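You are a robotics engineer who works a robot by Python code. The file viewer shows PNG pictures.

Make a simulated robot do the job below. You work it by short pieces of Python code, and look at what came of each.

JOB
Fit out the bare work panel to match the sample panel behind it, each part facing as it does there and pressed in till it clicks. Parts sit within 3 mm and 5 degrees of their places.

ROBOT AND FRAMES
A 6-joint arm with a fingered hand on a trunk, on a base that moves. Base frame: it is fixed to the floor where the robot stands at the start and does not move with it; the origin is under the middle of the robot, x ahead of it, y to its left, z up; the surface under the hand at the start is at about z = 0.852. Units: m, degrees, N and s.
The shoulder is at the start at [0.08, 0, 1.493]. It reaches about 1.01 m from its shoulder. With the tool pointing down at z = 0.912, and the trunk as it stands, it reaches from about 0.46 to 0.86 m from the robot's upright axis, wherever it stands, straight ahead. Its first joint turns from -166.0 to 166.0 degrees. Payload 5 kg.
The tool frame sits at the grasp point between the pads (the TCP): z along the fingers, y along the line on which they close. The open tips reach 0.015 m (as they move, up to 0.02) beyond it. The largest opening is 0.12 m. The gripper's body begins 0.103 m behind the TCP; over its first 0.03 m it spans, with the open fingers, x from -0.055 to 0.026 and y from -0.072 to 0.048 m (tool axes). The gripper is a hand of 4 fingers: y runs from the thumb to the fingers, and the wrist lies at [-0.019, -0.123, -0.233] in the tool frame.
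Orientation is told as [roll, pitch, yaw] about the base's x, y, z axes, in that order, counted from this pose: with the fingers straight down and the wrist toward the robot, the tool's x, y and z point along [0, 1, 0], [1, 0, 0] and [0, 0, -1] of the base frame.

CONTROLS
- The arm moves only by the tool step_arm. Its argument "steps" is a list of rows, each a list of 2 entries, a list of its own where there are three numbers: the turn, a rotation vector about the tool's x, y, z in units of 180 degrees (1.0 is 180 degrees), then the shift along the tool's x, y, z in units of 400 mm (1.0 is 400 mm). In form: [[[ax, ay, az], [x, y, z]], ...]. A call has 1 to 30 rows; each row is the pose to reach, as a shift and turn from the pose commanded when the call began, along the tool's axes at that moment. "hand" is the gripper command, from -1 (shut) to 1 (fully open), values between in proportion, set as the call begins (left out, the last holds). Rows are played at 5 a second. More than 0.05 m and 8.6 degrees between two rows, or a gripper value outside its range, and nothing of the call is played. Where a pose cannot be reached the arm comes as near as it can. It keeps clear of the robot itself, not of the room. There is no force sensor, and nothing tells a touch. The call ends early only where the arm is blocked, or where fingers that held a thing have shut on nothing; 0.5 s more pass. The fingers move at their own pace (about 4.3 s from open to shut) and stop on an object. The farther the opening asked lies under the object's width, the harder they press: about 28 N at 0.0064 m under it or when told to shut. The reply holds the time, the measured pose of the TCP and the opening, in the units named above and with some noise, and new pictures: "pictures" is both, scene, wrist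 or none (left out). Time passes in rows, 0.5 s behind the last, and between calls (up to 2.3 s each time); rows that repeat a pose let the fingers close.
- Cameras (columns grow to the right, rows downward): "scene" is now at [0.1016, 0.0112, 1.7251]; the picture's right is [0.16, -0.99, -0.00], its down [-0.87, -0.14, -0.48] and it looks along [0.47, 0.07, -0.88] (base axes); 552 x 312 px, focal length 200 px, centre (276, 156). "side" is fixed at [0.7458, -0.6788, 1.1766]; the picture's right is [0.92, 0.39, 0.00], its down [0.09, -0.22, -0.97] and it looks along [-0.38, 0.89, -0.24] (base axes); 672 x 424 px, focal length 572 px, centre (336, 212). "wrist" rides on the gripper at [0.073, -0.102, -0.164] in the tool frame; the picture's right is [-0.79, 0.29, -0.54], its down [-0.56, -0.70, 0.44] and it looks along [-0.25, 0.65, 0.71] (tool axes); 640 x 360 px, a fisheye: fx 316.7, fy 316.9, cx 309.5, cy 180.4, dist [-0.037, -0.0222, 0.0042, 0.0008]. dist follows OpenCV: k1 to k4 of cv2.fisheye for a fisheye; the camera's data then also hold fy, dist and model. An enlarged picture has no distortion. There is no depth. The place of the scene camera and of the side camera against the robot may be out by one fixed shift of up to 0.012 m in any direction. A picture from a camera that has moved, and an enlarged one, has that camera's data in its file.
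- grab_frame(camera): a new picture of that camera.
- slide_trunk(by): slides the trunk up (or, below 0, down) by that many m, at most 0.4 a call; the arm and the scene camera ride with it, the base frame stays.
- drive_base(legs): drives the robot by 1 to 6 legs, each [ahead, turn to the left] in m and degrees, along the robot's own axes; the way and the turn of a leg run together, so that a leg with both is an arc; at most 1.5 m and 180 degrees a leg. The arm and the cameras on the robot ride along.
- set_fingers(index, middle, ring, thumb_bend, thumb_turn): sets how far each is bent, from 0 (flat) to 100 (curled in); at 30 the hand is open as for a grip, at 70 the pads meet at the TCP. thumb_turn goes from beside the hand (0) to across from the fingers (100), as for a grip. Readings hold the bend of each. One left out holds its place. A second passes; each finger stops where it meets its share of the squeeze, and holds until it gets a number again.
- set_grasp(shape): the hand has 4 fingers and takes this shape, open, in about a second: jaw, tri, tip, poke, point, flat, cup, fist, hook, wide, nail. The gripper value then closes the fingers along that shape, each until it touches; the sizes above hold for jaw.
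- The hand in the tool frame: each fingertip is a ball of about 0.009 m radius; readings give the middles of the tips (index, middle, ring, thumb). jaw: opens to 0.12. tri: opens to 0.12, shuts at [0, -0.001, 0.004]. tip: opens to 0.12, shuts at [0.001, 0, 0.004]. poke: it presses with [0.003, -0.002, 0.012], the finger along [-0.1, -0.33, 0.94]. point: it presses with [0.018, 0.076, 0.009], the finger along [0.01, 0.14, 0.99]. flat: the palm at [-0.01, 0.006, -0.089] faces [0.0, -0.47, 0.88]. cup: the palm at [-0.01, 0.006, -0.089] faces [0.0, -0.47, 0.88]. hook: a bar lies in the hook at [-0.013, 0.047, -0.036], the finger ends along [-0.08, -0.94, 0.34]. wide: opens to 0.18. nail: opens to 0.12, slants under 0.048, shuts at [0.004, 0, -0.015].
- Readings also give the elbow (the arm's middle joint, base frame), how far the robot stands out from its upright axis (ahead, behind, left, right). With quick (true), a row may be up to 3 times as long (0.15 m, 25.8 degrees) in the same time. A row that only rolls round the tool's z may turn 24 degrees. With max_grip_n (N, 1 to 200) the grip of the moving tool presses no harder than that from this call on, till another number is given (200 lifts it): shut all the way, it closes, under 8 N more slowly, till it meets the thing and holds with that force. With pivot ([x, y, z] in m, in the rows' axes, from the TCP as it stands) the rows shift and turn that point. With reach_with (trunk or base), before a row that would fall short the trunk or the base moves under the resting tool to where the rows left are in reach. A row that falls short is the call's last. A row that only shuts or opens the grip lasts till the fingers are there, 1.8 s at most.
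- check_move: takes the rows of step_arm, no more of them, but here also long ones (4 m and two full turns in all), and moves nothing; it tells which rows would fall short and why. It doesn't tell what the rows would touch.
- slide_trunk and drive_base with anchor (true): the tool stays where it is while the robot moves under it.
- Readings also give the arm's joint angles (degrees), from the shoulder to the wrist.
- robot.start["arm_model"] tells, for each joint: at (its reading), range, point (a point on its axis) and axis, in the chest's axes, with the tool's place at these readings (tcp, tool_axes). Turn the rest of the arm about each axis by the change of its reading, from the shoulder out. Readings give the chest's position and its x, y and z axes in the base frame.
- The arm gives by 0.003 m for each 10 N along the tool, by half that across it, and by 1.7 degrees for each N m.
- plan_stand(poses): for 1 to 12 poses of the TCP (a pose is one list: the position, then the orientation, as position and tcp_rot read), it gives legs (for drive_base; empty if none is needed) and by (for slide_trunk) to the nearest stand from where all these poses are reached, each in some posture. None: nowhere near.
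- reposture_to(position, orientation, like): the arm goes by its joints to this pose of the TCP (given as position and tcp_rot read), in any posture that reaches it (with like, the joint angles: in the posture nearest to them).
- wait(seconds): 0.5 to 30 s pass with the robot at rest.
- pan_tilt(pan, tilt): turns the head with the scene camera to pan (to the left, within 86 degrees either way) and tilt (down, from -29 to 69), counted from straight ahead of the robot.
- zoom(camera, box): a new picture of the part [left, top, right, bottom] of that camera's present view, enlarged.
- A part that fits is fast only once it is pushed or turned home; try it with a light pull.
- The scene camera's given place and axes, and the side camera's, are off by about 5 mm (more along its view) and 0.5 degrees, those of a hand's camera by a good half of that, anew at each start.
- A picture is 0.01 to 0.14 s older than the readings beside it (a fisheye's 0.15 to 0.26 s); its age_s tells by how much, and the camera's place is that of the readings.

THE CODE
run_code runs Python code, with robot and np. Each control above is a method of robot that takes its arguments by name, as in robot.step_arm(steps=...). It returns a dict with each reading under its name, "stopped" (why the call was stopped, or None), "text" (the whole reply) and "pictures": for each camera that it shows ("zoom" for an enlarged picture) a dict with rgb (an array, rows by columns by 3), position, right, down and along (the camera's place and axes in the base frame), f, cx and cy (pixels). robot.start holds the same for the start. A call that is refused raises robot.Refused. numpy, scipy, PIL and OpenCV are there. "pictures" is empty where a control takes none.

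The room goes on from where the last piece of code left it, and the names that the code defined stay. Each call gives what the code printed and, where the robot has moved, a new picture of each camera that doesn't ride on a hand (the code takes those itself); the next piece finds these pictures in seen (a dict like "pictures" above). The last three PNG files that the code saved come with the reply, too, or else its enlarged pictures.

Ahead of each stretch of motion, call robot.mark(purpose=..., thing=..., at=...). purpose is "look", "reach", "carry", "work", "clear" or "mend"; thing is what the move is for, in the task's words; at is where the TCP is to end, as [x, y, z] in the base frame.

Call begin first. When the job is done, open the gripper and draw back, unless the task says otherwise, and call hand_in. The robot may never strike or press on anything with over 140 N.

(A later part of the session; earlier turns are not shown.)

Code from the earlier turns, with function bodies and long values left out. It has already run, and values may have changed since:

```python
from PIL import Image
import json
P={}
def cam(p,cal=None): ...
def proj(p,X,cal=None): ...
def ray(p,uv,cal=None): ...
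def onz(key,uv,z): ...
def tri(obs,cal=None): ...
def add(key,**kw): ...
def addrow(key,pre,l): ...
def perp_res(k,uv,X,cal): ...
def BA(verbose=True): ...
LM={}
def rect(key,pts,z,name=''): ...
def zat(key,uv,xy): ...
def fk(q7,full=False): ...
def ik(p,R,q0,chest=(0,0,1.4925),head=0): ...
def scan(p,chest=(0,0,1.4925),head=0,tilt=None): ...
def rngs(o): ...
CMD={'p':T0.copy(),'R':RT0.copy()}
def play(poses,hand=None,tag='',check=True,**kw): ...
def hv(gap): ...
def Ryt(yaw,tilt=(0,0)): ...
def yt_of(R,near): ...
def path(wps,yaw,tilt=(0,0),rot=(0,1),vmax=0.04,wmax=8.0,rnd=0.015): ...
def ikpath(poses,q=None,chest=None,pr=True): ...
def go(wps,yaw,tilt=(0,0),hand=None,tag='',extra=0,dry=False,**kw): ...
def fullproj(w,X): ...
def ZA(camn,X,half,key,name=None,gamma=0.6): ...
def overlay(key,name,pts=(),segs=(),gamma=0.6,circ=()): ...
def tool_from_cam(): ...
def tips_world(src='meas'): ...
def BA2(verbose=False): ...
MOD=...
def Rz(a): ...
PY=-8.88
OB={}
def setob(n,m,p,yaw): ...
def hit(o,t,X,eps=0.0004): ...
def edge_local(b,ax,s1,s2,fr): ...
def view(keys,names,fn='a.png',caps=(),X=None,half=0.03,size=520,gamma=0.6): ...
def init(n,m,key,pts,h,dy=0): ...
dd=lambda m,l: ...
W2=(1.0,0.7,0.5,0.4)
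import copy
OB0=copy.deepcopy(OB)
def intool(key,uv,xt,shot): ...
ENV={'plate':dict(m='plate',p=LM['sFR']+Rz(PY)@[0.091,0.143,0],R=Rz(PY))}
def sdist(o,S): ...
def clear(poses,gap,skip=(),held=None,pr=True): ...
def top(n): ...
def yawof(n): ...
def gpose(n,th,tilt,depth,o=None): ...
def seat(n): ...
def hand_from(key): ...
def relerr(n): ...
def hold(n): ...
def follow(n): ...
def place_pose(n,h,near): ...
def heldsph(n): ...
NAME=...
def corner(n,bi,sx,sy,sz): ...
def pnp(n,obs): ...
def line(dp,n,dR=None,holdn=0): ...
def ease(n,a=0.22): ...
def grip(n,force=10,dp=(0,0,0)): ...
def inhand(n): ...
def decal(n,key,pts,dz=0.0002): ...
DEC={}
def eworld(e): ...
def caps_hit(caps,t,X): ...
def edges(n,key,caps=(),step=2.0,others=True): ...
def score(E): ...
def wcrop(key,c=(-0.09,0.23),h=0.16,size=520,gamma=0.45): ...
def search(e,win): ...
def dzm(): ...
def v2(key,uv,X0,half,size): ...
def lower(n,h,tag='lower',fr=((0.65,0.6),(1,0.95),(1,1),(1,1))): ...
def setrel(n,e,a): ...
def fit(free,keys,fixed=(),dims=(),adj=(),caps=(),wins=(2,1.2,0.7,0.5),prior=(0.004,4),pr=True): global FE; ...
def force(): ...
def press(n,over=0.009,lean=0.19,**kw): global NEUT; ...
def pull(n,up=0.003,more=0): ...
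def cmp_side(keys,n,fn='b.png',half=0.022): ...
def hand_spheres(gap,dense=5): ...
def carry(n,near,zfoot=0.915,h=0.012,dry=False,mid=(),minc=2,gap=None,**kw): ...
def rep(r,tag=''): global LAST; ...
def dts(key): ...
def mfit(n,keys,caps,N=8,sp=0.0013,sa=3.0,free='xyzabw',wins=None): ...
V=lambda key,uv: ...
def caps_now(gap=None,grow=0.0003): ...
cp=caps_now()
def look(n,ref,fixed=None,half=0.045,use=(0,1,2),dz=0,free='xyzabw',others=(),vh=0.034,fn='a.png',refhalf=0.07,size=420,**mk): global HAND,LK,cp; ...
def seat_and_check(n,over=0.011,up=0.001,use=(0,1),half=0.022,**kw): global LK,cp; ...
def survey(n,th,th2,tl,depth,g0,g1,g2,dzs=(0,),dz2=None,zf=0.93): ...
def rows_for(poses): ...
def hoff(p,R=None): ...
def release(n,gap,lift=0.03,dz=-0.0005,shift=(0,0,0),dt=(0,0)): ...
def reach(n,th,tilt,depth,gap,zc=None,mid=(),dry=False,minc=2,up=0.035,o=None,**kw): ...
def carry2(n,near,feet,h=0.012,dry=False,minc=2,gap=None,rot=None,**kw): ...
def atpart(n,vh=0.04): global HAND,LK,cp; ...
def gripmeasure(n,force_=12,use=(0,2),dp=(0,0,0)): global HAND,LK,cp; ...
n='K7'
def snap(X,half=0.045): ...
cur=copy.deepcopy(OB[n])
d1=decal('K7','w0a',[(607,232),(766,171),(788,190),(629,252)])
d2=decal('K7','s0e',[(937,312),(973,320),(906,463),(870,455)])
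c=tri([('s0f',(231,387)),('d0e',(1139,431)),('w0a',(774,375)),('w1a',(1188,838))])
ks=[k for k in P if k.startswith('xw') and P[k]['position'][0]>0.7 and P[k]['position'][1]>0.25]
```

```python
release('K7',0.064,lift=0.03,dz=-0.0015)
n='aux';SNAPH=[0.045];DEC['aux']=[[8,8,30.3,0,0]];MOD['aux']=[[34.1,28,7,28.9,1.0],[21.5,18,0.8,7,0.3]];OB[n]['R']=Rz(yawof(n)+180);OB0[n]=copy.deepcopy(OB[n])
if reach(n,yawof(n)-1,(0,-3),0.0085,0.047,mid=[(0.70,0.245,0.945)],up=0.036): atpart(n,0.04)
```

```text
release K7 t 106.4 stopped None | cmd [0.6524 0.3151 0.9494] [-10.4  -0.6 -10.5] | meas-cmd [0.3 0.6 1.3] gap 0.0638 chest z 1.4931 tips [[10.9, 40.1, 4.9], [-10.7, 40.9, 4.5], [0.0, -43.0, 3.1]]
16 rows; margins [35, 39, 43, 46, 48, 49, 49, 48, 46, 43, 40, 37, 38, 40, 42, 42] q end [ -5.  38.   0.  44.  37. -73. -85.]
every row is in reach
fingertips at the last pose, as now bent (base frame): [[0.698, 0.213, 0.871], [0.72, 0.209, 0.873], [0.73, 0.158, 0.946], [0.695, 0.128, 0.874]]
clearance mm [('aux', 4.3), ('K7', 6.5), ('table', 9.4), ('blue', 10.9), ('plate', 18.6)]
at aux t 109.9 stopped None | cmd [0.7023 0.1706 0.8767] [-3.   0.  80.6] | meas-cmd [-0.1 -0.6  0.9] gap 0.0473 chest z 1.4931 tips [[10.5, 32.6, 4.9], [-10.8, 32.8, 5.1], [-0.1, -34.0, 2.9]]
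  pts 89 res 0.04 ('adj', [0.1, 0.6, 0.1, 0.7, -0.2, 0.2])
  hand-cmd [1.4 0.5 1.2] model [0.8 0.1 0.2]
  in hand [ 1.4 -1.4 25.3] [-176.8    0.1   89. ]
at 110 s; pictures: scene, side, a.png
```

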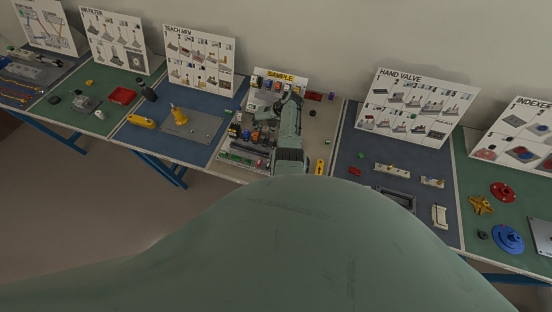

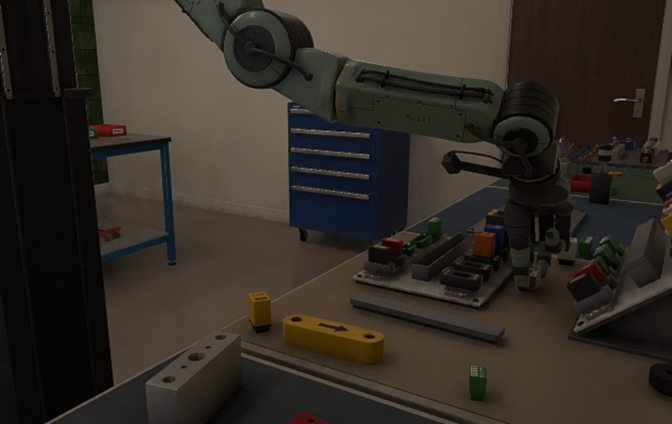

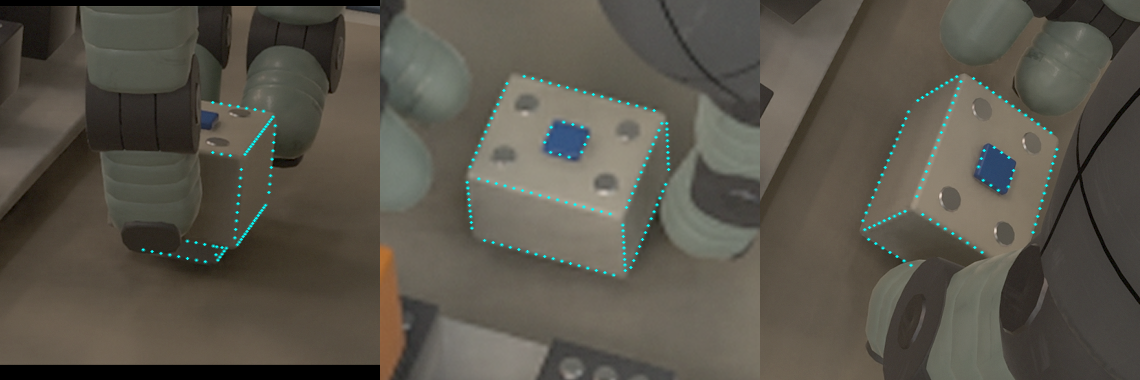

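```python
DEC['aux']=[]
gripmeasure(n,12,use=(0,1,2),dp=(-0.0003,0,-0.0005))
hold(n)
if 0.026<LAST['finger_gap']<0.035 and carry2(n,-9,[0.925,(0.695,0.24,0.945),0.945],h=0.0108):
    look(n,(0.62,0.31,0.9),others=['K7'],vh=0.04,size=460)
```

```text
grip aux t 111.6 stopped None | cmd [0.702  0.1706 0.8762] [-3.   0.  80.6] | meas-cmd [-1.3 -0.5  1. ] gap 0.0292 chest z 1.4931 tips [[11.1, 22.6, 5.6], [-12.0, 22.4, 5.1], [0.3, -24.7, 3.4]]
  search [120, 118, 118, 117, 116, 116] of 223  aux [0.7034 0.1707 0.8524] [ 2.2  0.2 80.6]  pts 208 res 0.10 
  in hand [ 1.3 -0.5 24.8] [-174.6   -0.2   90. ]
19 rows; margins [40, 37, 33, 32, 35, 38, 41, 43, 44, 45, 44, 42, 39, 36, 34, 35, 35, 35, 35] q end [-37.  27.   0.  76. -29. -80.  43.]
every row is in reach
fingertips at the last pose, as now bent (base frame): [[0.675, 0.323, 0.953], [0.671, 0.3, 0.955], [0.638, 0.291, 1.033], [0.626, 0.32, 0.955]]
clearance mm [('K7', 4.6), ('blue', 26.0), ('R2', 30.0), ('R3', 34.8), ('plate', 36.2)]
[0.6506 0.3158 0.958 ] -8.9 [-0.2 -5.2]
carry aux t 115.6 stopped None | cmd [0.6506 0.3158 0.958 ] [-5.2 -0.2 -8.9] | meas-cmd [-0.4  1.7  1.1] gap 0.0304 chest z 1.4931 tips [[11.5, 22.3, 5.1], [-12.0, 22.4, 5.1], [-0.7, -25.6, 3.6]]
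  pts 736 res 0.09 ('adj', [0.5, -0.4, -0.4, -0.6, -0.4, 0.1])
  hand-cmd mm [-0.57  1.44 -0.05] ages [0.023, 0.014, 0.185]
  search [159, 159, 158, 157, 156, 156] of 222  foot - seat (panel axes) mm [-0.87 -0.59 11.55] deg [-2.7  0.6  1.8]
  aux [0.6485 0.3146 0.9352] [-3.   0.8 -7.2]  pts 235 res 0.12 
  foot - seat (panel axes) mm [-0.91 -0.52 11.57] deg [-3.   0.8  1.7]
  in hand [-0.8 -1.  23. ] [-177.8   -0.5   88.4]
at 116 s; pictures: scene, side, a.png
```

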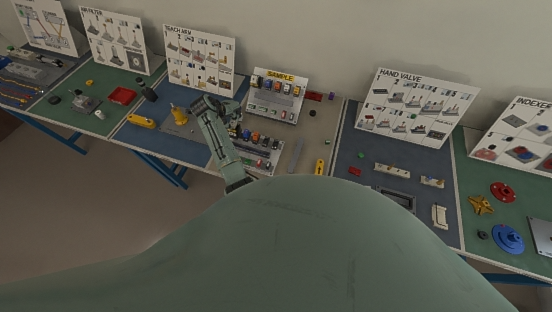

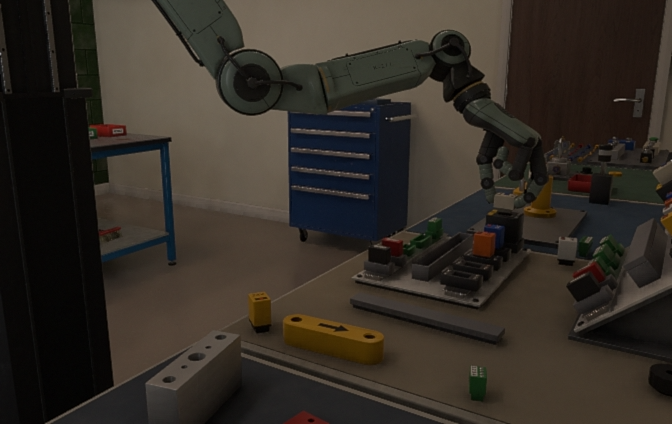

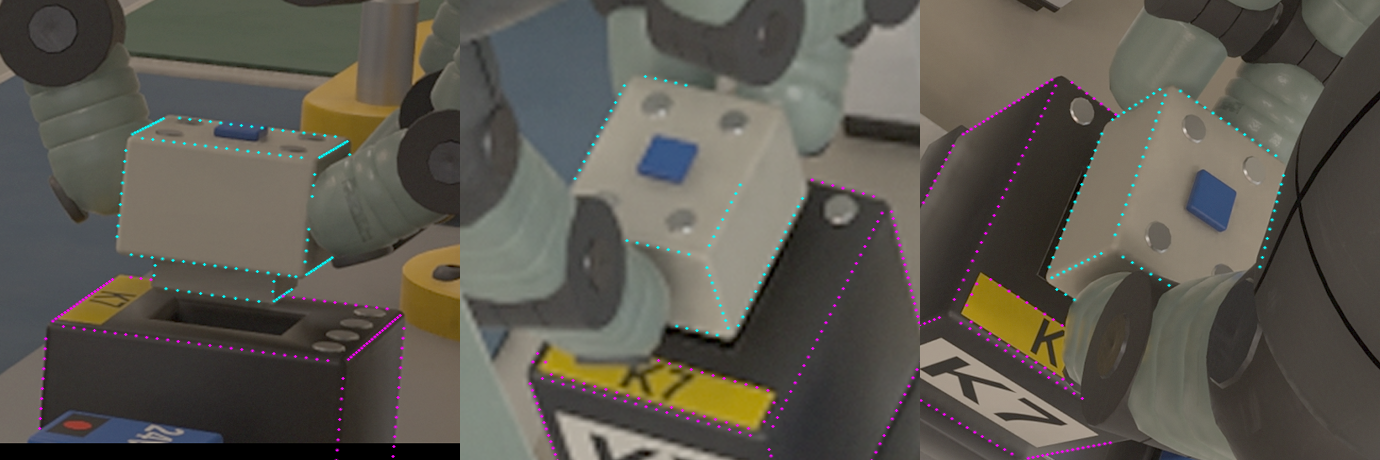

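```python
setrel(n,[-0.65,-0.55,11.55],[-2.8,0.7,1.2])
seat_and_check(n,over=0.011,up=0.001,max_grip_n=14,use=(0,1),half=0.028)
```

```text
press aux t 117.5 stopped None | cmd [0.6524 0.3159 0.9356] [ -2.4  -0.8 -10.1] | meas-cmd [-1.9  1.4 10.8] gap 0.0299 chest z 1.4942 tips [[10.7, 21.2, 3.9], [-12.3, 21.5, 4.2], [-0.7, -25.6, 3.6]]
  sway mm [-3.8 -1.6]
  search [103, 103, 103, 102, 102, 100] of 134  foot - seat (panel axes) mm [-0.24  0.32  0.11] deg [1.2 0.2 0.5]
  aux [0.6494 0.3152 0.9238] [ 1.3  0.1 -9. ]  pts 149 res 0.10 
  foot - seat (panel axes) mm [-0.11  0.24  0.19] deg [ 1.3  0.1 -0.1]
pull aux t 118.4 stopped None | cmd [0.6509 0.3151 0.9476] [ -2.4  -0.8 -10.1] | meas-cmd [-0.6  1.8 -0.9] gap 0.0289 chest z 1.4929 tips [[11.3, 22.0, 4.8], [-10.6, 22.4, 4.9], [-0.6, -25.6, 2.6]]
  sway mm [0.1 0.3]
  aux [0.6494 0.3152 0.9237] [ 1.6  0.1 -9. ]  pts 145 res 0.11 
  foot - seat (panel axes) mm [-0.14  0.27  0.15] deg [ 1.6  0.1 -0.1]
at 118 s; pictures: scene, side, a.png
```

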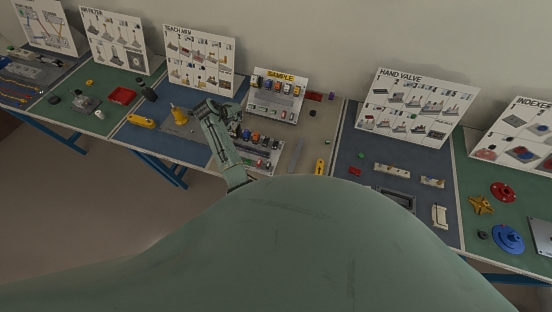

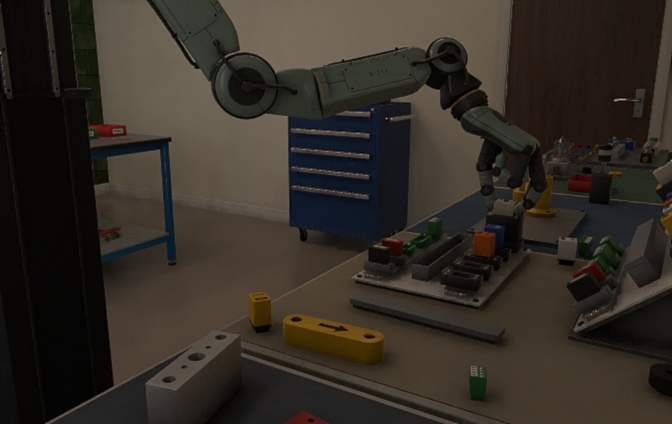

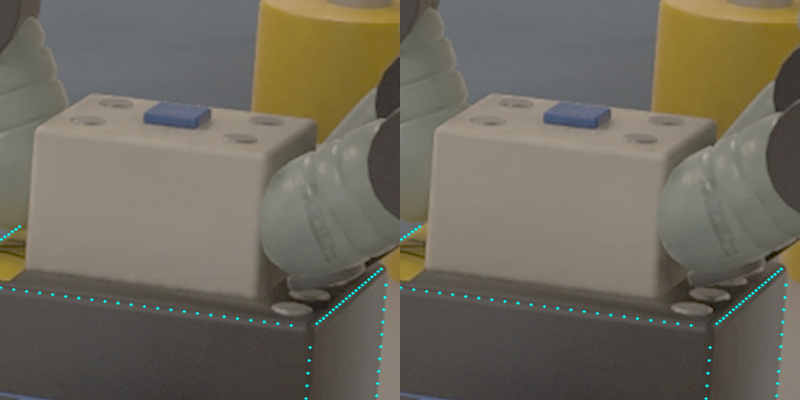

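```python
k1=LK
play([(CMD['p']+[0,0,0.001],CMD['R'])]*2,tag='pull');force()
LK=snap(seat(n)['p']+[0,0,0.015]);cp=caps_now();fit({n:'xyzabw'},LK[:2],caps=cp,wins=(1.2,0.8,0.45));relerr(n);cmp_side([k1[0],LK[0]],n,'a.png',0.028)
def ikb(p,R,ch,seeds=((-20,20,0,70,20,-100,-130),(-20,40,0,35,20,-100,-140),(-20,30,0,60,-20,-80,40),(-20,30,0,60,-25,-100,130)),head=0):
    best=(-99,None)
    for s in seeds:
        q,m,e=ik(p,R,np.array(s,float),ch,head)
        if e<0.5 and m>best[0]:best=(m,q)
    return best
for tl in[(0,0),(-4,0),(-8,0),(-4,6),(-8,6),(-4,-6)]:
    pp,Rp=gpose('P8',170,tl,0.008,seat('P8'));pg,Rg=gpose('P8',-11,tl,0.008)
    print(tl,'place',[(dz,[round(ikb(pp+[0,0,h],Rp,(0,0,1.4925+dz))[0]) for h in(0.025,0.012,-0.011)]) for dz in(-0.02,0,0.02,0.04,0.06)],'pick',[(dz,round(ikb(pg,Rg,(0,0,1.4925+dz))[0])) for dz in(-0.14,-0.17,-0.2,-0.24)])
```

```text
pull t 118.9 stopped None | cmd [0.6509 0.3151 0.9486] [ -2.4  -0.8 -10.1] | meas-cmd [-0.6  1.6 -1.8] gap 0.0288 chest z 1.493 tips [[11.3, 22.0, 4.8], [-10.6, 22.4, 4.9], [-0.6, -25.6, 2.6]]
  sway mm [0.2 0.5]
  aux [0.6494 0.3153 0.9237] [ 1.5  0.2 -9.1]  pts 137 res 0.09 
  foot - seat (panel axes) mm [-0.18  0.35  0.14] deg [ 1.5  0.2 -0.2]
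(0, 0) place [(-0.02, [-7, -5, -1]), (0, [-4, -1, 3]), (0.02, [0, 3, 8]), (0.04, [4, 7, 15]), (0.06, [9, 13, -99])] pick [(-0.14, 27), (-0.17, 35), (-0.2, 40), (-0.24, 37)]
(-4, 0) place [(-0.02, [-7, -4, 0]), (0, [-3, 0, 6]), (0.02, [1, 5, 10]), (0.04, [7, 13, -99]), (0.06, [-99, -99, -99])] pick [(-0.14, 33), (-0.17, 40), (-0.2, 43), (-0.24, 39)]
(-8, 0) place [(-0.02, [-5, -3, 4]), (0, [-1, 3, -99]), (0.02, [6, -99, -99]), (0.04, [-99, -99, -99]), (0.06, [-99, -99, -99])] pick [(-0.14, 38), (-0.17, 44), (-0.2, 45), (-0.24, 40)]
(-4, 6) place [(-0.02, [-6, -3, 4]), (0, [-1, 3, -99]), (0.02, [5, -99, -99]), (0.04, [-99, -99, -99]), (0.06, [-99, -99, -99])] pick [(-0.14, 43), (-0.17, 48), (-0.2, 45), (-0.24, 40)]
(-8, 6) place [(-0.02, [-3, 3, -99]), (0, [-99, -99, -99]), (0.02, [-99, -99, -99]), (0.04, [-99, -99, -99]), (0.06, [-99, -99, -99])] pick [(-0.14, 46), (-0.17, 50), (-0.2, 46), (-0.24, 42)]
(-4, -6) place [(-0.02, [-7, -5, -1]), (0, [-4, -1, 3]), (0.02, [0, 3, 8]), (0.04, [4, 8, 14]), (0.06, [10, 15, -99])] pick [(-0.14, -99), (-0.17, 27), (-0.2, 34), (-0.24, 38)]
at 119 s; pictures: scene, side, a.png
```

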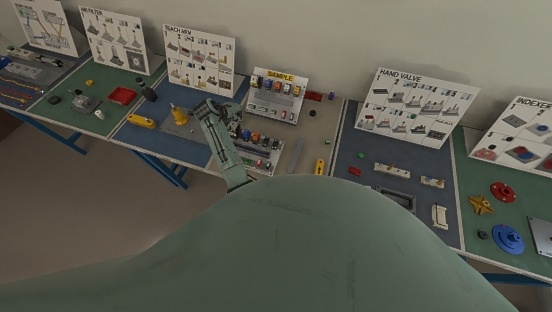

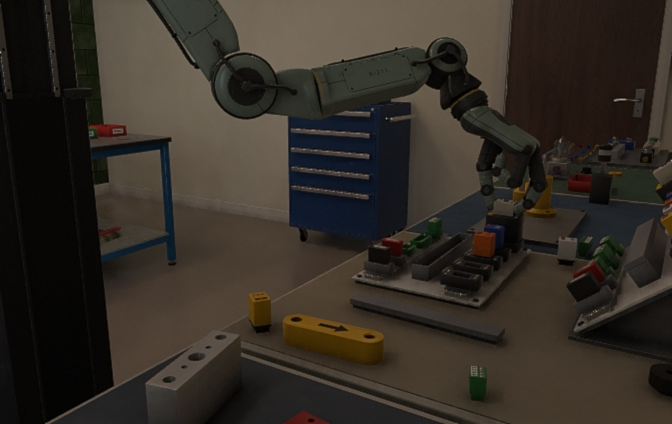

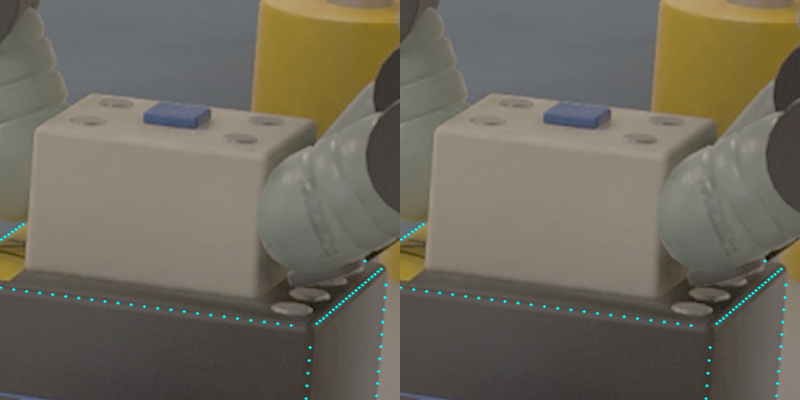

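```python
release('aux',0.045,lift=0.026,dz=-0.0015)
n='P8';DEC['P8']=[[5.9,39.9,27.2,-3.9,0]]
def cmdcheck():
    t=robot.check_move(steps=[[[0,0,0],[0,0,0]]])['text'];tips=np.array(json.loads(t[t.index('[['):t.rindex(']]')+2]))
    d=(tips-(CMD['p']+np.array(LAST['fingertips'])@CMD['R'].T)).mean(0);print('  commanded pose - my record, mm',(d*1000).round(1));return d
d0=cmdcheck()
robot.mark(purpose='reach',thing=NAME[n],at=(OB[n]['p']+[0,0,0.023]).tolist())
r=robot.slide_trunk(by=-0.15,anchor=True);rep(r,'trunk');d1=cmdcheck()
reach(n,yawof(n)-180+1,(0,0),0.0078,0.030,mid=[(0.72,0.37,0.965)],up=0.045,dry=True)
```

```text
release aux t 120.4 stopped None | cmd [0.6509 0.3151 0.9731] [ -2.4  -0.8 -10.1] | meas-cmd [0.  0.4 1. ] gap 0.0446 chest z 1.4931 tips [[11.1, 30.6, 4.6], [-11.7, 30.6, 4.9], [-0.9, -33.2, 4.1]]
  commanded pose - my record, mm [-0.2  0.6  0.1]
trunk t 123.2 stopped None | cmd [0.6509 0.3151 0.9731] [ -2.4  -0.8 -10.1] | meas-cmd [0.2 0.6 0.9] gap 0.0446 chest z 1.3441 tips [[11.1, 30.6, 4.6], [-11.7, 30.6, 4.9], [-0.9, -33.2, 4.1]]
  commanded pose - my record, mm [0.1 0.3 0.1]
12 rows; margins [16, 18, 21, 24, 28, 33, 38, 41, 36, 33, 32, 31] q end [-34.  56.   0.  33. -28. -64.  50.]
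every row is in reach
fingertips at the last pose, as now bent (base frame): [[0.817, 0.398, 0.871], [0.813, 0.376, 0.871], [0.771, 0.36, 0.941], [0.752, 0.397, 0.872]]
clearance mm [('P8', 4.0), ('table', 8.7), ('cap', 8.8), ('arm', 11.1), ('aux', 18.0)]
NOT MOVED
at 123 s; pictures: scene, side
```

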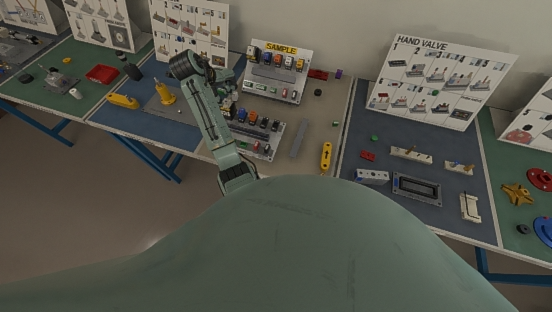

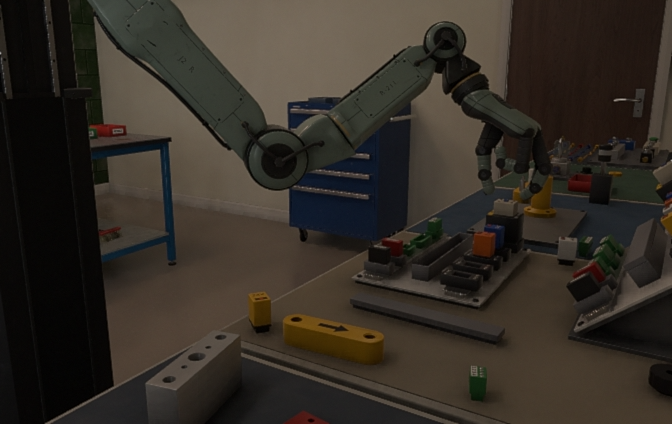

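```python
def hoff(p,R=None):
    R=CMD['R'] if R is None else R
    return np.array([0.0003+(p[0]-0.62)*0.005,0.0013+(p[1]-0.15)*0.0015,0.0002])+R@[-0.00066,-0.0009,0]
if reach(n,yawof(n)-180,(0,0),0.008,0.030,mid=[(0.72,0.37,0.965)],up=0.045): atpart(n,0.045)
```

```text
12 rows; margins [16, 18, 21, 24, 28, 32, 37, 41, 36, 33, 31, 31] q end [-34.  57.   0.  33. -28. -64.  51.]
every row is in reach
fingertips at the last pose, as now bent (base frame): [[0.816, 0.396, 0.871], [0.812, 0.375, 0.871], [0.77, 0.36, 0.941], [0.751, 0.397, 0.872]]
clearance mm [('P8', 4.5), ('cap', 8.2), ('table', 8.5), ('arm', 10.6), ('aux', 18.0)]
at P8 t 125.7 stopped None | cmd [0.784  0.3912 0.8752] [  0.    0.  -10.4] | meas-cmd [ 1.1 -0.3 -0.2] gap 0.03 chest z 1.3442 tips [[10.6, 24.9, 5.0], [-10.0, 24.5, 4.6], [0.6, -24.4, 2.2]]
  pts 125 res 0.13 ('adj', [-0.1, 0.3, 0.0, 0.6, -0.1, 0.3])
  hand-cmd [0.5 0.5 0.9] model [0.1 1.2 0.2]
  in hand [ 0.4 -1.3 23.7] [179.6  -0.1 -90. ]
at 126 s; pictures: scene, side, a.png
```

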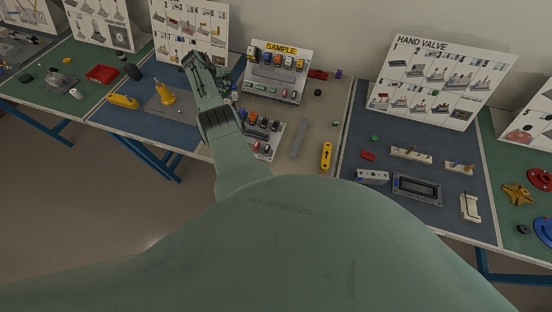

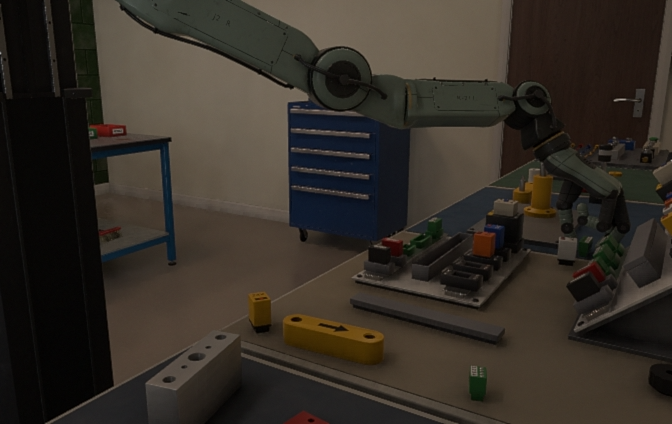

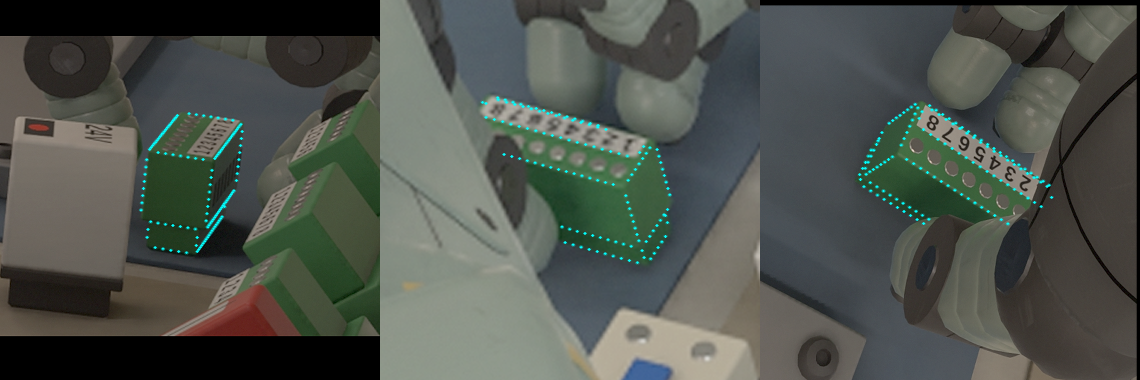

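```python
gripmeasure(n,12,use=(0,1,2),dp=(-0.0005,0,-0.0005));hold(n)
p,y,t=place_pose(n,0.0115,171);print(p,y,t);R=Ryt(y,t)
for dz in(0.02,0.03,0.04,0.05): print(dz,[(round(m),None if q is None else round(q[3])) for m,q in [ikb(p+[0,0,h],R,(0,0,1.4925+dz)) for h in(0.015,0,-0.023)]])
clear([(CMD['p']+[0,0,z],CMD['R']) for z in np.linspace(0.01,0.2,10)],0.015,skip=[n],held=heldsph(n))
```

```text
grip P8 t 127.4 stopped None | cmd [0.7835 0.3912 0.8747] [  0.    0.  -10.4] | meas-cmd [ 1.6  0.  -0.2] gap 0.0124 chest z 1.3442 tips [[12.0, 13.1, 5.6], [-11.4, 13.5, 4.0], [-0.7, -15.6, 2.7]]
  search [163, 162, 161, 161, 160, 159] of 289  P8 [0.7833 0.3925 0.853 ] [ -1.1  -0.9 168.7]  pts 247 res 0.11 
  in hand [ 0.8 -0.7 22.5] [178.5   0.8 -89.1]
[0.5136105  0.27602679 0.90740726] 172.01135551223686 (np.float64(-0.9129788541064915), np.float64(-1.1403215856285442))
0.02 [(0, 45), (3, 41), (9, 32)]
0.03 [(2, 42), (5, 37), (12, 26)]
0.04 [(4, 39), (8, 33), (14, 16)]
0.05 [(7, 35), (11, 28), (-99, None)]
clearance mm [('table', 10.5), ('cap', 18.9), ('arm', 21.0), ('white', 27.9), ('s_plate', 52.5)]
at 127 s; pictures: scene, side, a.png
```

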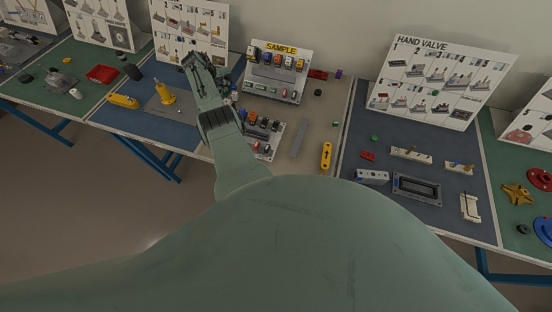

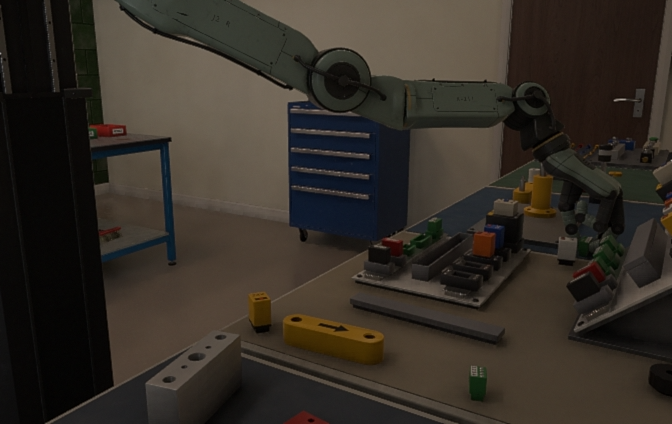

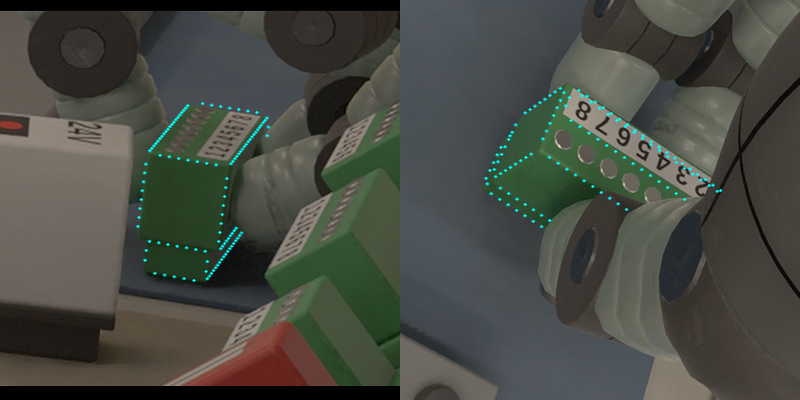

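```python
robot.mark(purpose='carry',thing=NAME[n],at=(p-[0,0,0.0115]).tolist())
r=robot.slide_trunk(by=0.177);CMD['p']=CMD['p']+[0,0,0.177];rep(r,'trunk');d1=cmdcheck();follow(n)
if np.abs(d1).max()>0.0015: CMD['p']=CMD['p']+d1-[0,0.0004,0];follow(n)
def carry3(n,near,wp,h=0.0115,dry=False,minc=2,gap=None,**kw):
    """wp: TCP way points; a number stands for that height over the goal"""
    p,y,t=place_pose(n,h,near);R=Ryt(y,t);dh=hoff(p,R)-R@CMD['R'].T@hoff(CMD['p']);p=p-dh
    wp=[p+[0,0,w] if np.isscalar(w) else np.array(w) for w in wp]+[p]
    a=dict(rot=(0,len(wp)-1),vmax=0.03,wmax=8.3,rnd=0.01,extra=2);a.update(kw)
    ps=go(wp,y,t,dry=True,**a);c=clear(ps[1:],gap or LAST['finger_gap']+0.003,skip=[n,'table'],held=heldsph(n));print(p.round(4),round(y,1),np.round(t,1))
    if dry or c[0][1]<minc: print('NOT MOVED');return
    robot.mark(purpose='carry',thing=NAME[n],at=(p-[0,0,h]).tolist())
    if len(ps)>30:
        k=min(30,len(ps)-4);play(ps[:k],tag='carry '+n);ps=ps[k:]
    play(ps,tag='carry '+n);CMD['yaw']=y;follow(n);OB[n]['p']=OB[n]['p']+dh;return True
carry3(n,171,[(0.62,0.32,1.01),(0.53,0.28,0.95),0.012],dry=True)
```

```text
trunk t 130.4 stopped None | cmd [0.7835 0.3912 1.0517] [  0.    0.  -10.4] | meas-cmd [-0.2  0.  -1.3] gap 0.0125 chest z 1.5194 tips [[11.5, 12.2, 4.6], [-11.4, 13.5, 4.0], [0.1, -16.6, 3.3]]
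  commanded pose - my record, mm [-0.1 -0.7  0.1]
27 rows; margins [37, 47, 48, 48, 47, 46, 44, 42, 39, 36, 32, 28, 25, 21, 18, 14, 11, 8, 5, 3, 1, 1, 2, 3, 4, 4, 4] q end [ -26.   40.    0.   40.   22. -111. -144.]
every row is in reach
fingertips at the last pose, as now bent (base frame): [[0.498, 0.264, 0.903], [0.5, 0.286, 0.904], [0.523, 0.303, 0.986], [0.529, 0.27, 0.905]]
clearance mm [('H8', 4.5), ('H4', 23.7), ('plate', 24.5), ('aux', 26.1), ('D', 27.3)]
[0.5128 0.2728 0.9074] 172.0 [-0.9 -1.1]
NOT MOVED
at 130 s; pictures: scene, side
```

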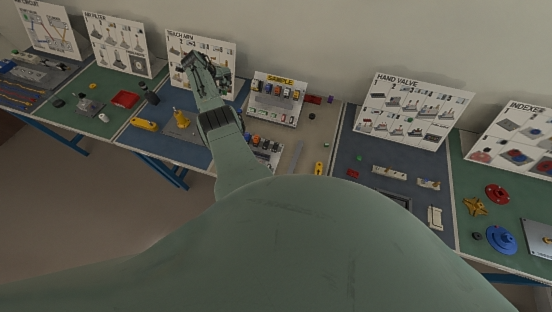

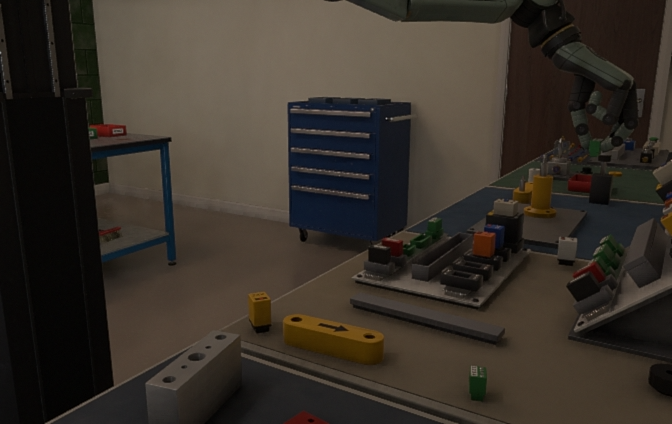

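```python
if carry3(n,171,[(0.62,0.32,1.005),(0.53,0.28,0.94),0.008]):
    look(n,(0.49,0.26,0.884),others=['H8'],vh=0.036,size=460)
```

```text
27 rows; margins [37, 47, 48, 48, 48, 47, 45, 43, 40, 37, 33, 29, 26, 22, 19, 16, 12, 10, 7, 4, 3, 2, 3, 3, 4, 4, 4] q end [ -26.   40.    0.   40.   22. -111. -144.]
every row is in reach
fingertips at the last pose, as now bent (base frame): [[0.498, 0.264, 0.903], [0.5, 0.286, 0.904], [0.523, 0.303, 0.986], [0.529, 0.27, 0.905]]
clearance mm [('H8', 4.5), ('aux', 21.0), ('H4', 23.7), ('plate', 24.5), ('P6', 25.4)]
[0.5128 0.2728 0.9074] 172.0 [-0.9 -1.1]
carry P8 t 135.8 stopped None | cmd [0.5128 0.2728 0.9074] [ -1.1  -0.9 172. ] | meas-cmd [-1.3 -0.6  1. ] gap 0.0126 chest z 1.5194 tips [[10.2, 12.9, 5.1], [-11.4, 13.5, 4.0], [0.1, -16.6, 3.3]]
  pts 213 res 0.10 ('adj', [-0.7, -0.3, 1.3, 0.2, 0.0, 1.1])
  hand-cmd mm [ 0.21  2.51 -0.61] ages [0.035, 0.027, 0.198]
  search [149, 147, 147, 146, 146, 144] of 254  foot - seat (panel axes) mm [-0.05 -0.16 12.01] deg [-0.5  0.9  3.1]
  P8 [0.5136 0.2749 0.8863] [-0.8  0.6 -5.5]  pts 188 res 0.11 
  foot - seat (panel axes) mm [ 0.08 -0.29 12.02] deg [-0.8  0.6  3.4]
  in hand [ 0.7 -1.  20.5] [178.2   0.3 -92.5]
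at 136 s; pictures: scene, side, a.png
```

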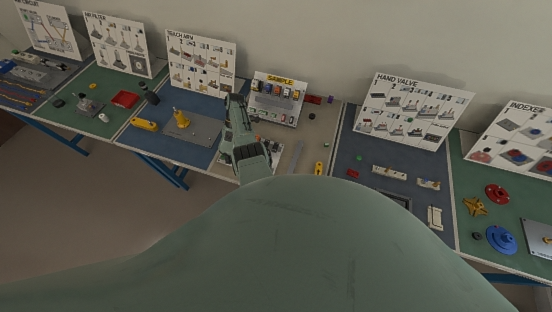

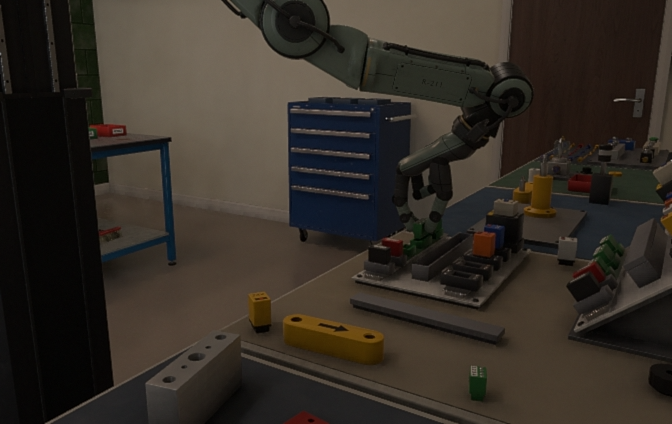

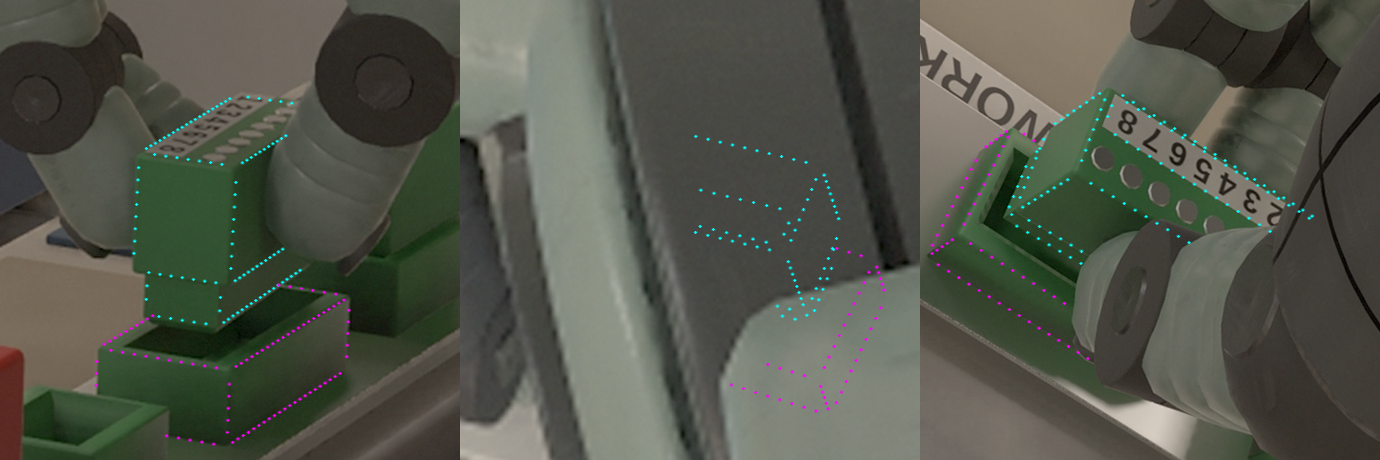

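```python
a=copy.deepcopy(OB[n]);mfit(n,[LK[0],LK[2]],cp,sp=0.001,sa=1.5);relerr(n)
setrel(n,[0,0,11.1],[-0.5,0.6,3.2]);fit({n:'xyzabw'},[LK[0],LK[2]],caps=cp,wins=(0.8,0.6,0.45));relerr(n);inhand(n);print(score(FE))
view([LK[0],LK[2]],[n,'H8'],'a.png',caps=cp,X=OB[n]['p']+[0,0,0.008],half=0.03,size=600,gamma=0.5)
```

```text
search [150, 149, 149, 149, 148, 147] of 193  foot - seat (panel axes) mm [-0.09 -0.16 11.98] deg [-0.6  0.9  3.1]
  P8 [0.5136 0.2749 0.8863] [-0.8  0.6 -5.5]  pts 186 res 0.11 
  foot - seat (panel axes) mm [ 0.09 -0.29 12.02] deg [-0.8  0.6  3.4]
  P8 [0.5133 0.275  0.8853] [-1.6  0.1 -5.2]  pts 201 res 0.13 
  foot - seat (panel axes) mm [-0.2  -0.23 11.09] deg [-1.6  0.1  3.7]
  in hand [ 0.6 -0.7 21.4] [177.4   0.8 -92.8]
127.28747477159389
at 136 s; pictures: a.png
```

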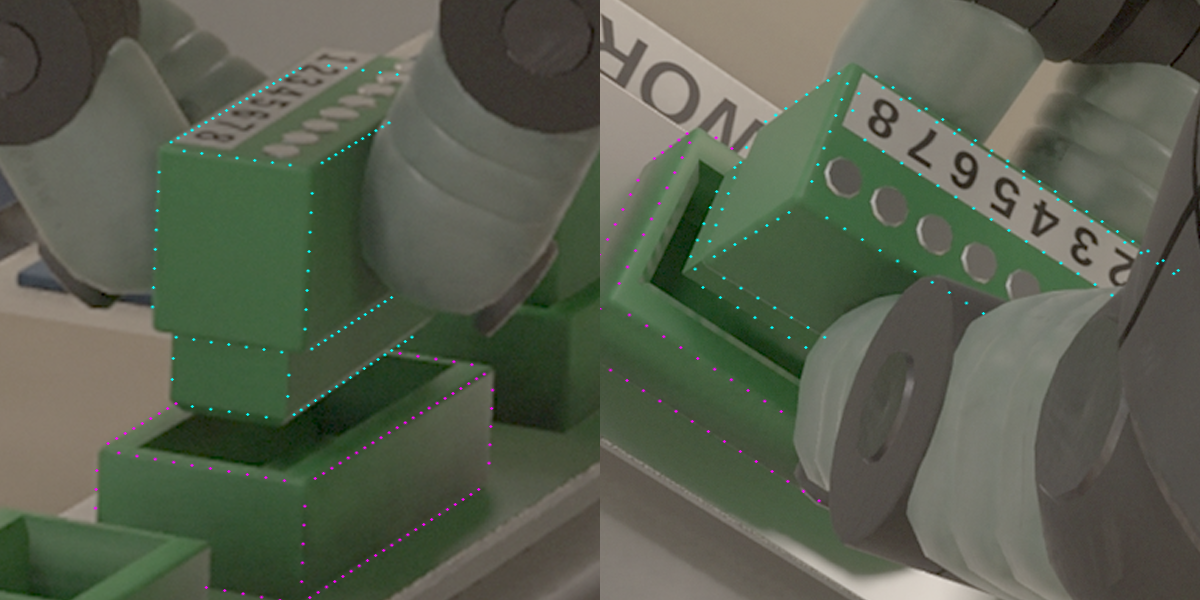

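```python
def force():
    p=robot.grab_frame(camera='scene')['pictures']['scene']['position'];print('  sway mm',((p-SW0)*1000).round(1)[:2])
SW0=robot.grab_frame(camera='scene')['pictures']['scene']['position'].copy();print(SW0)
setrel(n,[0,0,11.6],[-0.1,0.5,3.3])
seat_and_check(n,over=0.011,up=0.0013,max_grip_n=14,use=(0,),half=0.028)
```

```text
[0.1015 0.0114 1.7513]
press P8 t 137.9 stopped None | cmd [0.514  0.2737 0.8848] [ -1.3  -0.4 168.7] | meas-cmd [-1.2 -0.2  9.7] gap 0.0138 chest z 1.5188 tips [[10.7, 14.1, 5.5], [-11.4, 15.2, 3.4], [0.6, -14.1, 3.0]]
  sway mm [-3.6 -1.9]
  search [55, 53, 53, 53, 52, 52] of 68  foot - seat (panel axes) mm [0.25 0.35 0.03] deg [ 0.5 -1.  -0.7]
  P8 [0.5149 0.2695 0.8759] [ 0.1  0.4 -9.3]  pts 79 res 0.10 
  foot - seat (panel axes) mm [ 2.18 -5.46  1.65] deg [ 0.1  0.4 -0.4]
at 138 s; pictures: scene, side, a.png
```

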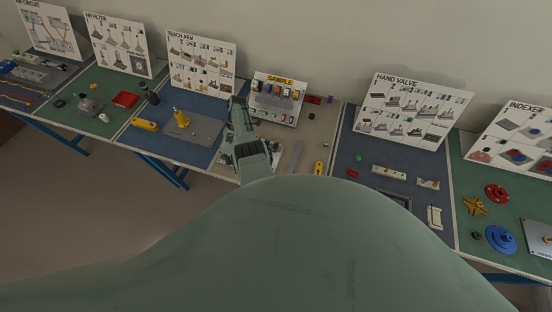

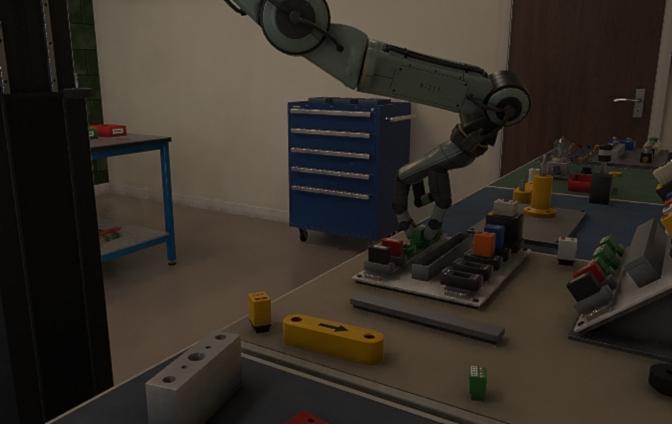

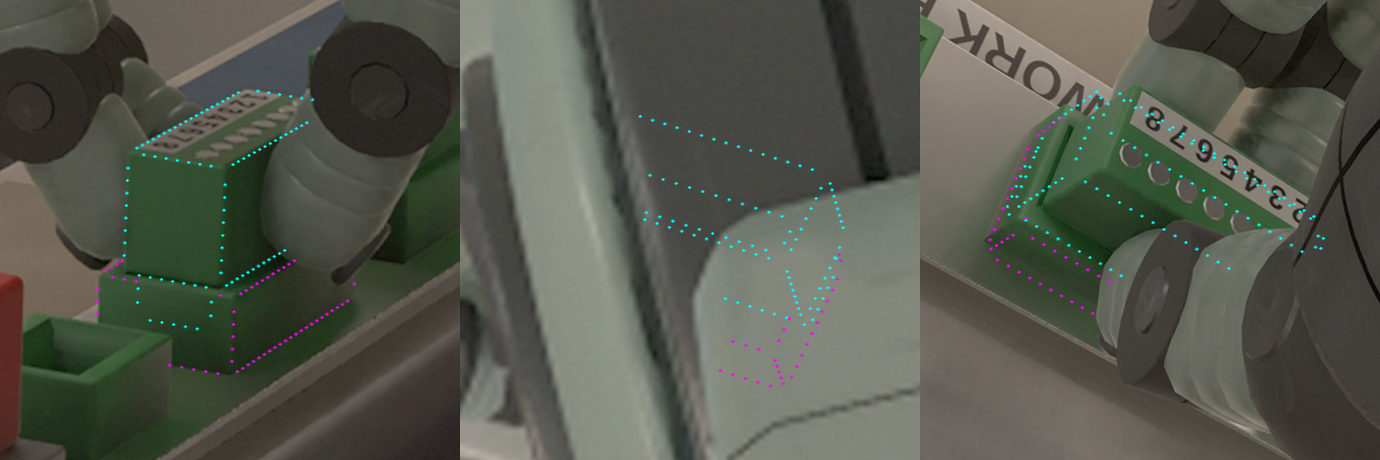

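```python
setrel(n,[0,0,0],[0,0,0]);look(n,(0.49,0.26,0.884),others=['H8'],use=(0,2),dz=dzm(),fn=None,sp=0.0007,sa=1);k1=LK
if abs(OB[n]['p'][2]-seat(n)['p'][2])<0.0006:
    pull(n,0.0013);LK=snap(seat(n)['p']+[0,0,0.015]);cp=caps_now();cmp_side([k1[0],LK[0]],n,'a.png',0.028)
```

```text
pts 184 res 0.09 ('adj', [-0.2, -0.4, -0.2, -0.3, -0.7, 1.1])
  hand-cmd mm [-0.37  1.73  9.26] ages [0.033, 0.025, 0.196]
  search [121, 121, 120, 120, 120, 119] of 161  foot - seat (panel axes) mm [0.21 0.16 0.02] deg [ 0.3 -0.7 -0.7]
  P8 [0.5137 0.2755 0.8742] [ 0.4 -0.4 -9.4]  pts 178 res 0.12 
  foot - seat (panel axes) mm [ 0.04  0.27 -0.05] deg [ 0.4 -0.4 -0.6]
  in hand [ 0.4 -0.2 19.8] [179.1   0.9 -92. ]
pull P8 t 138.8 stopped None | cmd [0.5125 0.2729 0.8971] [ -1.3  -0.4 168.7] | meas-cmd [-0.4 -1.  -0.5] gap 0.0123 chest z 1.5191 tips [[11.3, 13.1, 4.4], [-10.8, 13.7, 4.4], [0.3, -15.9, 2.3]]
  sway mm [0.6 0.7]
at 139 s; pictures: scene, side, a.png
```

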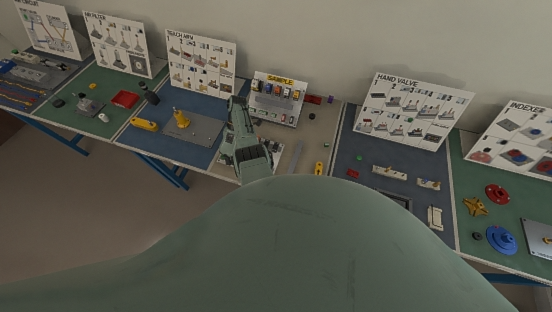

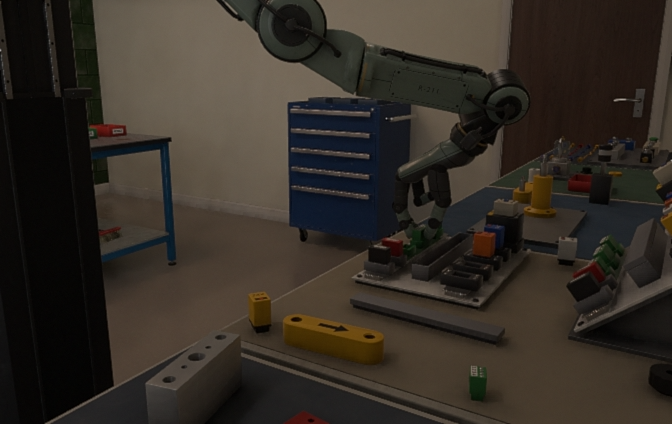

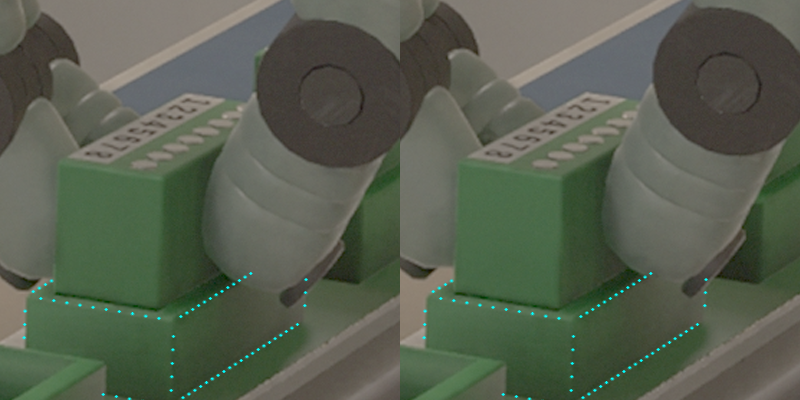

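```python
setrel('P8',[0,0,0],[0,0,0]);n='cover'
def shifted(o,b): return dict(m=o['m'],p=o['p']+o['R'][:,1]*b,R=o['R'])
for tl in[(0,0),(-3,0),(-6,0)]:
    print(tl,[(b,clear([gpose(n,PY,tl,0.003,shifted(seat(n),b/1000))],0.025,skip=[n,'D'],pr=False)[0],clear([gpose(n,PY,tl,0.003,shifted(seat(n),b/1000))],0.034,skip=[n,'D'],pr=False)[0][1]) for b in(-20,-14,-8,0,20)])
for th in(79.2,): print(clear([gpose(n,th,(-3,0),0.003,shifted(OB[n],-0.01))],0.04,skip=[n],pr=False))
for dz in(0.027,0,-0.03):
    print(dz,[(nm,round(ikb(*gpose(nm,th,(0,0),0.01),(0,0,1.4925+dz))[0])) for nm,th in[('white',0),('P4',10),('cover',79),('yellow',44)]])
```

```text
(0, 0) [(-20, ('orange', 2.6), -0.6), (-14, ('orange', -2.2), -3.7), (-8, ('orange', -4.9), -7.8), (0, ('orange', -5.0), -7.9), (20, ('orange', -3.2), -5.2)]
(-3, 0) [(-20, ('orange', 4.2), 1.9), (-14, ('orange', -0.2), -2.8), (-8, ('orange', -2.4), -6.1), (0, ('orange', -2.5), -6.2), (20, ('orange', -1.1), -4.1)]
(-6, 0) [(-20, ('orange', 5.5), 3.5), (-14, ('orange', 1.6), -1.2), (-8, ('orange', -0.3), -3.7), (0, ('orange', -0.4), -3.8), (20, ('orange', 0.8), -2.2)]
[('table', 0.3), ('plate', 27.8), ('R4', 38.2), ('link', 47.8), ('D', 74.3)]
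0.027 [('white', 28), ('P4', 57), ('cover', 26), ('yellow', 22)]
0 [('white', 39), ('P4', 53), ('cover', 22), ('yellow', 19)]
-0.03 [('white', 47), ('P4', 48), ('cover', 18), ('yellow', 15)]
at 139 s; pictures: none, as the robot has not moved
```

```python
release('P8',0.03,lift=0.023,dz=-0.001,dt=(-1,0))
if reach(n,yawof(n),(-2,0),0.003,0.041,mid=[(0.545,0.2,0.932)],up=0.04,o=shifted(OB[n],-0.02),minc=0):
    K=snap(CMD['p']);LK=K;cp=caps_now();view(K,[n],'a.png',caps=cp,X=CMD['p'],half=0.045,size=460)
```

```text
release P8 t 141.3 stopped None | cmd [0.5125 0.2729 0.9191] [ -1.3  -1.4 168.7] | meas-cmd [0.1 0.6 0.6] gap 0.0313 chest z 1.5193 tips [[10.2, 24.1, 4.9], [-11.0, 24.8, 4.7], [-0.3, -25.1, 3.1]]
17 rows; margins [1, 1, 1, 1, 2, 4, 6, 8, 10, 12, 14, 17, 20, 23, 25, 26, 26] q end [ 15.  25.   0.  60.  39. -89. -97.]
every row is in reach
fingertips at the last pose, as now bent (base frame): [[0.599, 0.019, 0.864], [0.621, 0.015, 0.865], [0.636, -0.023, 0.934], [0.601, -0.031, 0.864]]
clearance mm [('table', 0.7), ('cover', 4.9), ('P8', 14.4), ('fR', 15.1), ('R4', 17.9)]
at cover t 145.2 stopped None | cmd [ 0.6061 -0.0062  0.8677] [ 0.  -2.  79.2] | meas-cmd [0.3 0.3 1.5] gap 0.0419 chest z 1.5195 tips [[11.3, 28.5, 4.5], [-10.5, 30.7, 4.8], [-0.5, -29.8, 3.1]]
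at 145 s; pictures: scene, side, a.png
```

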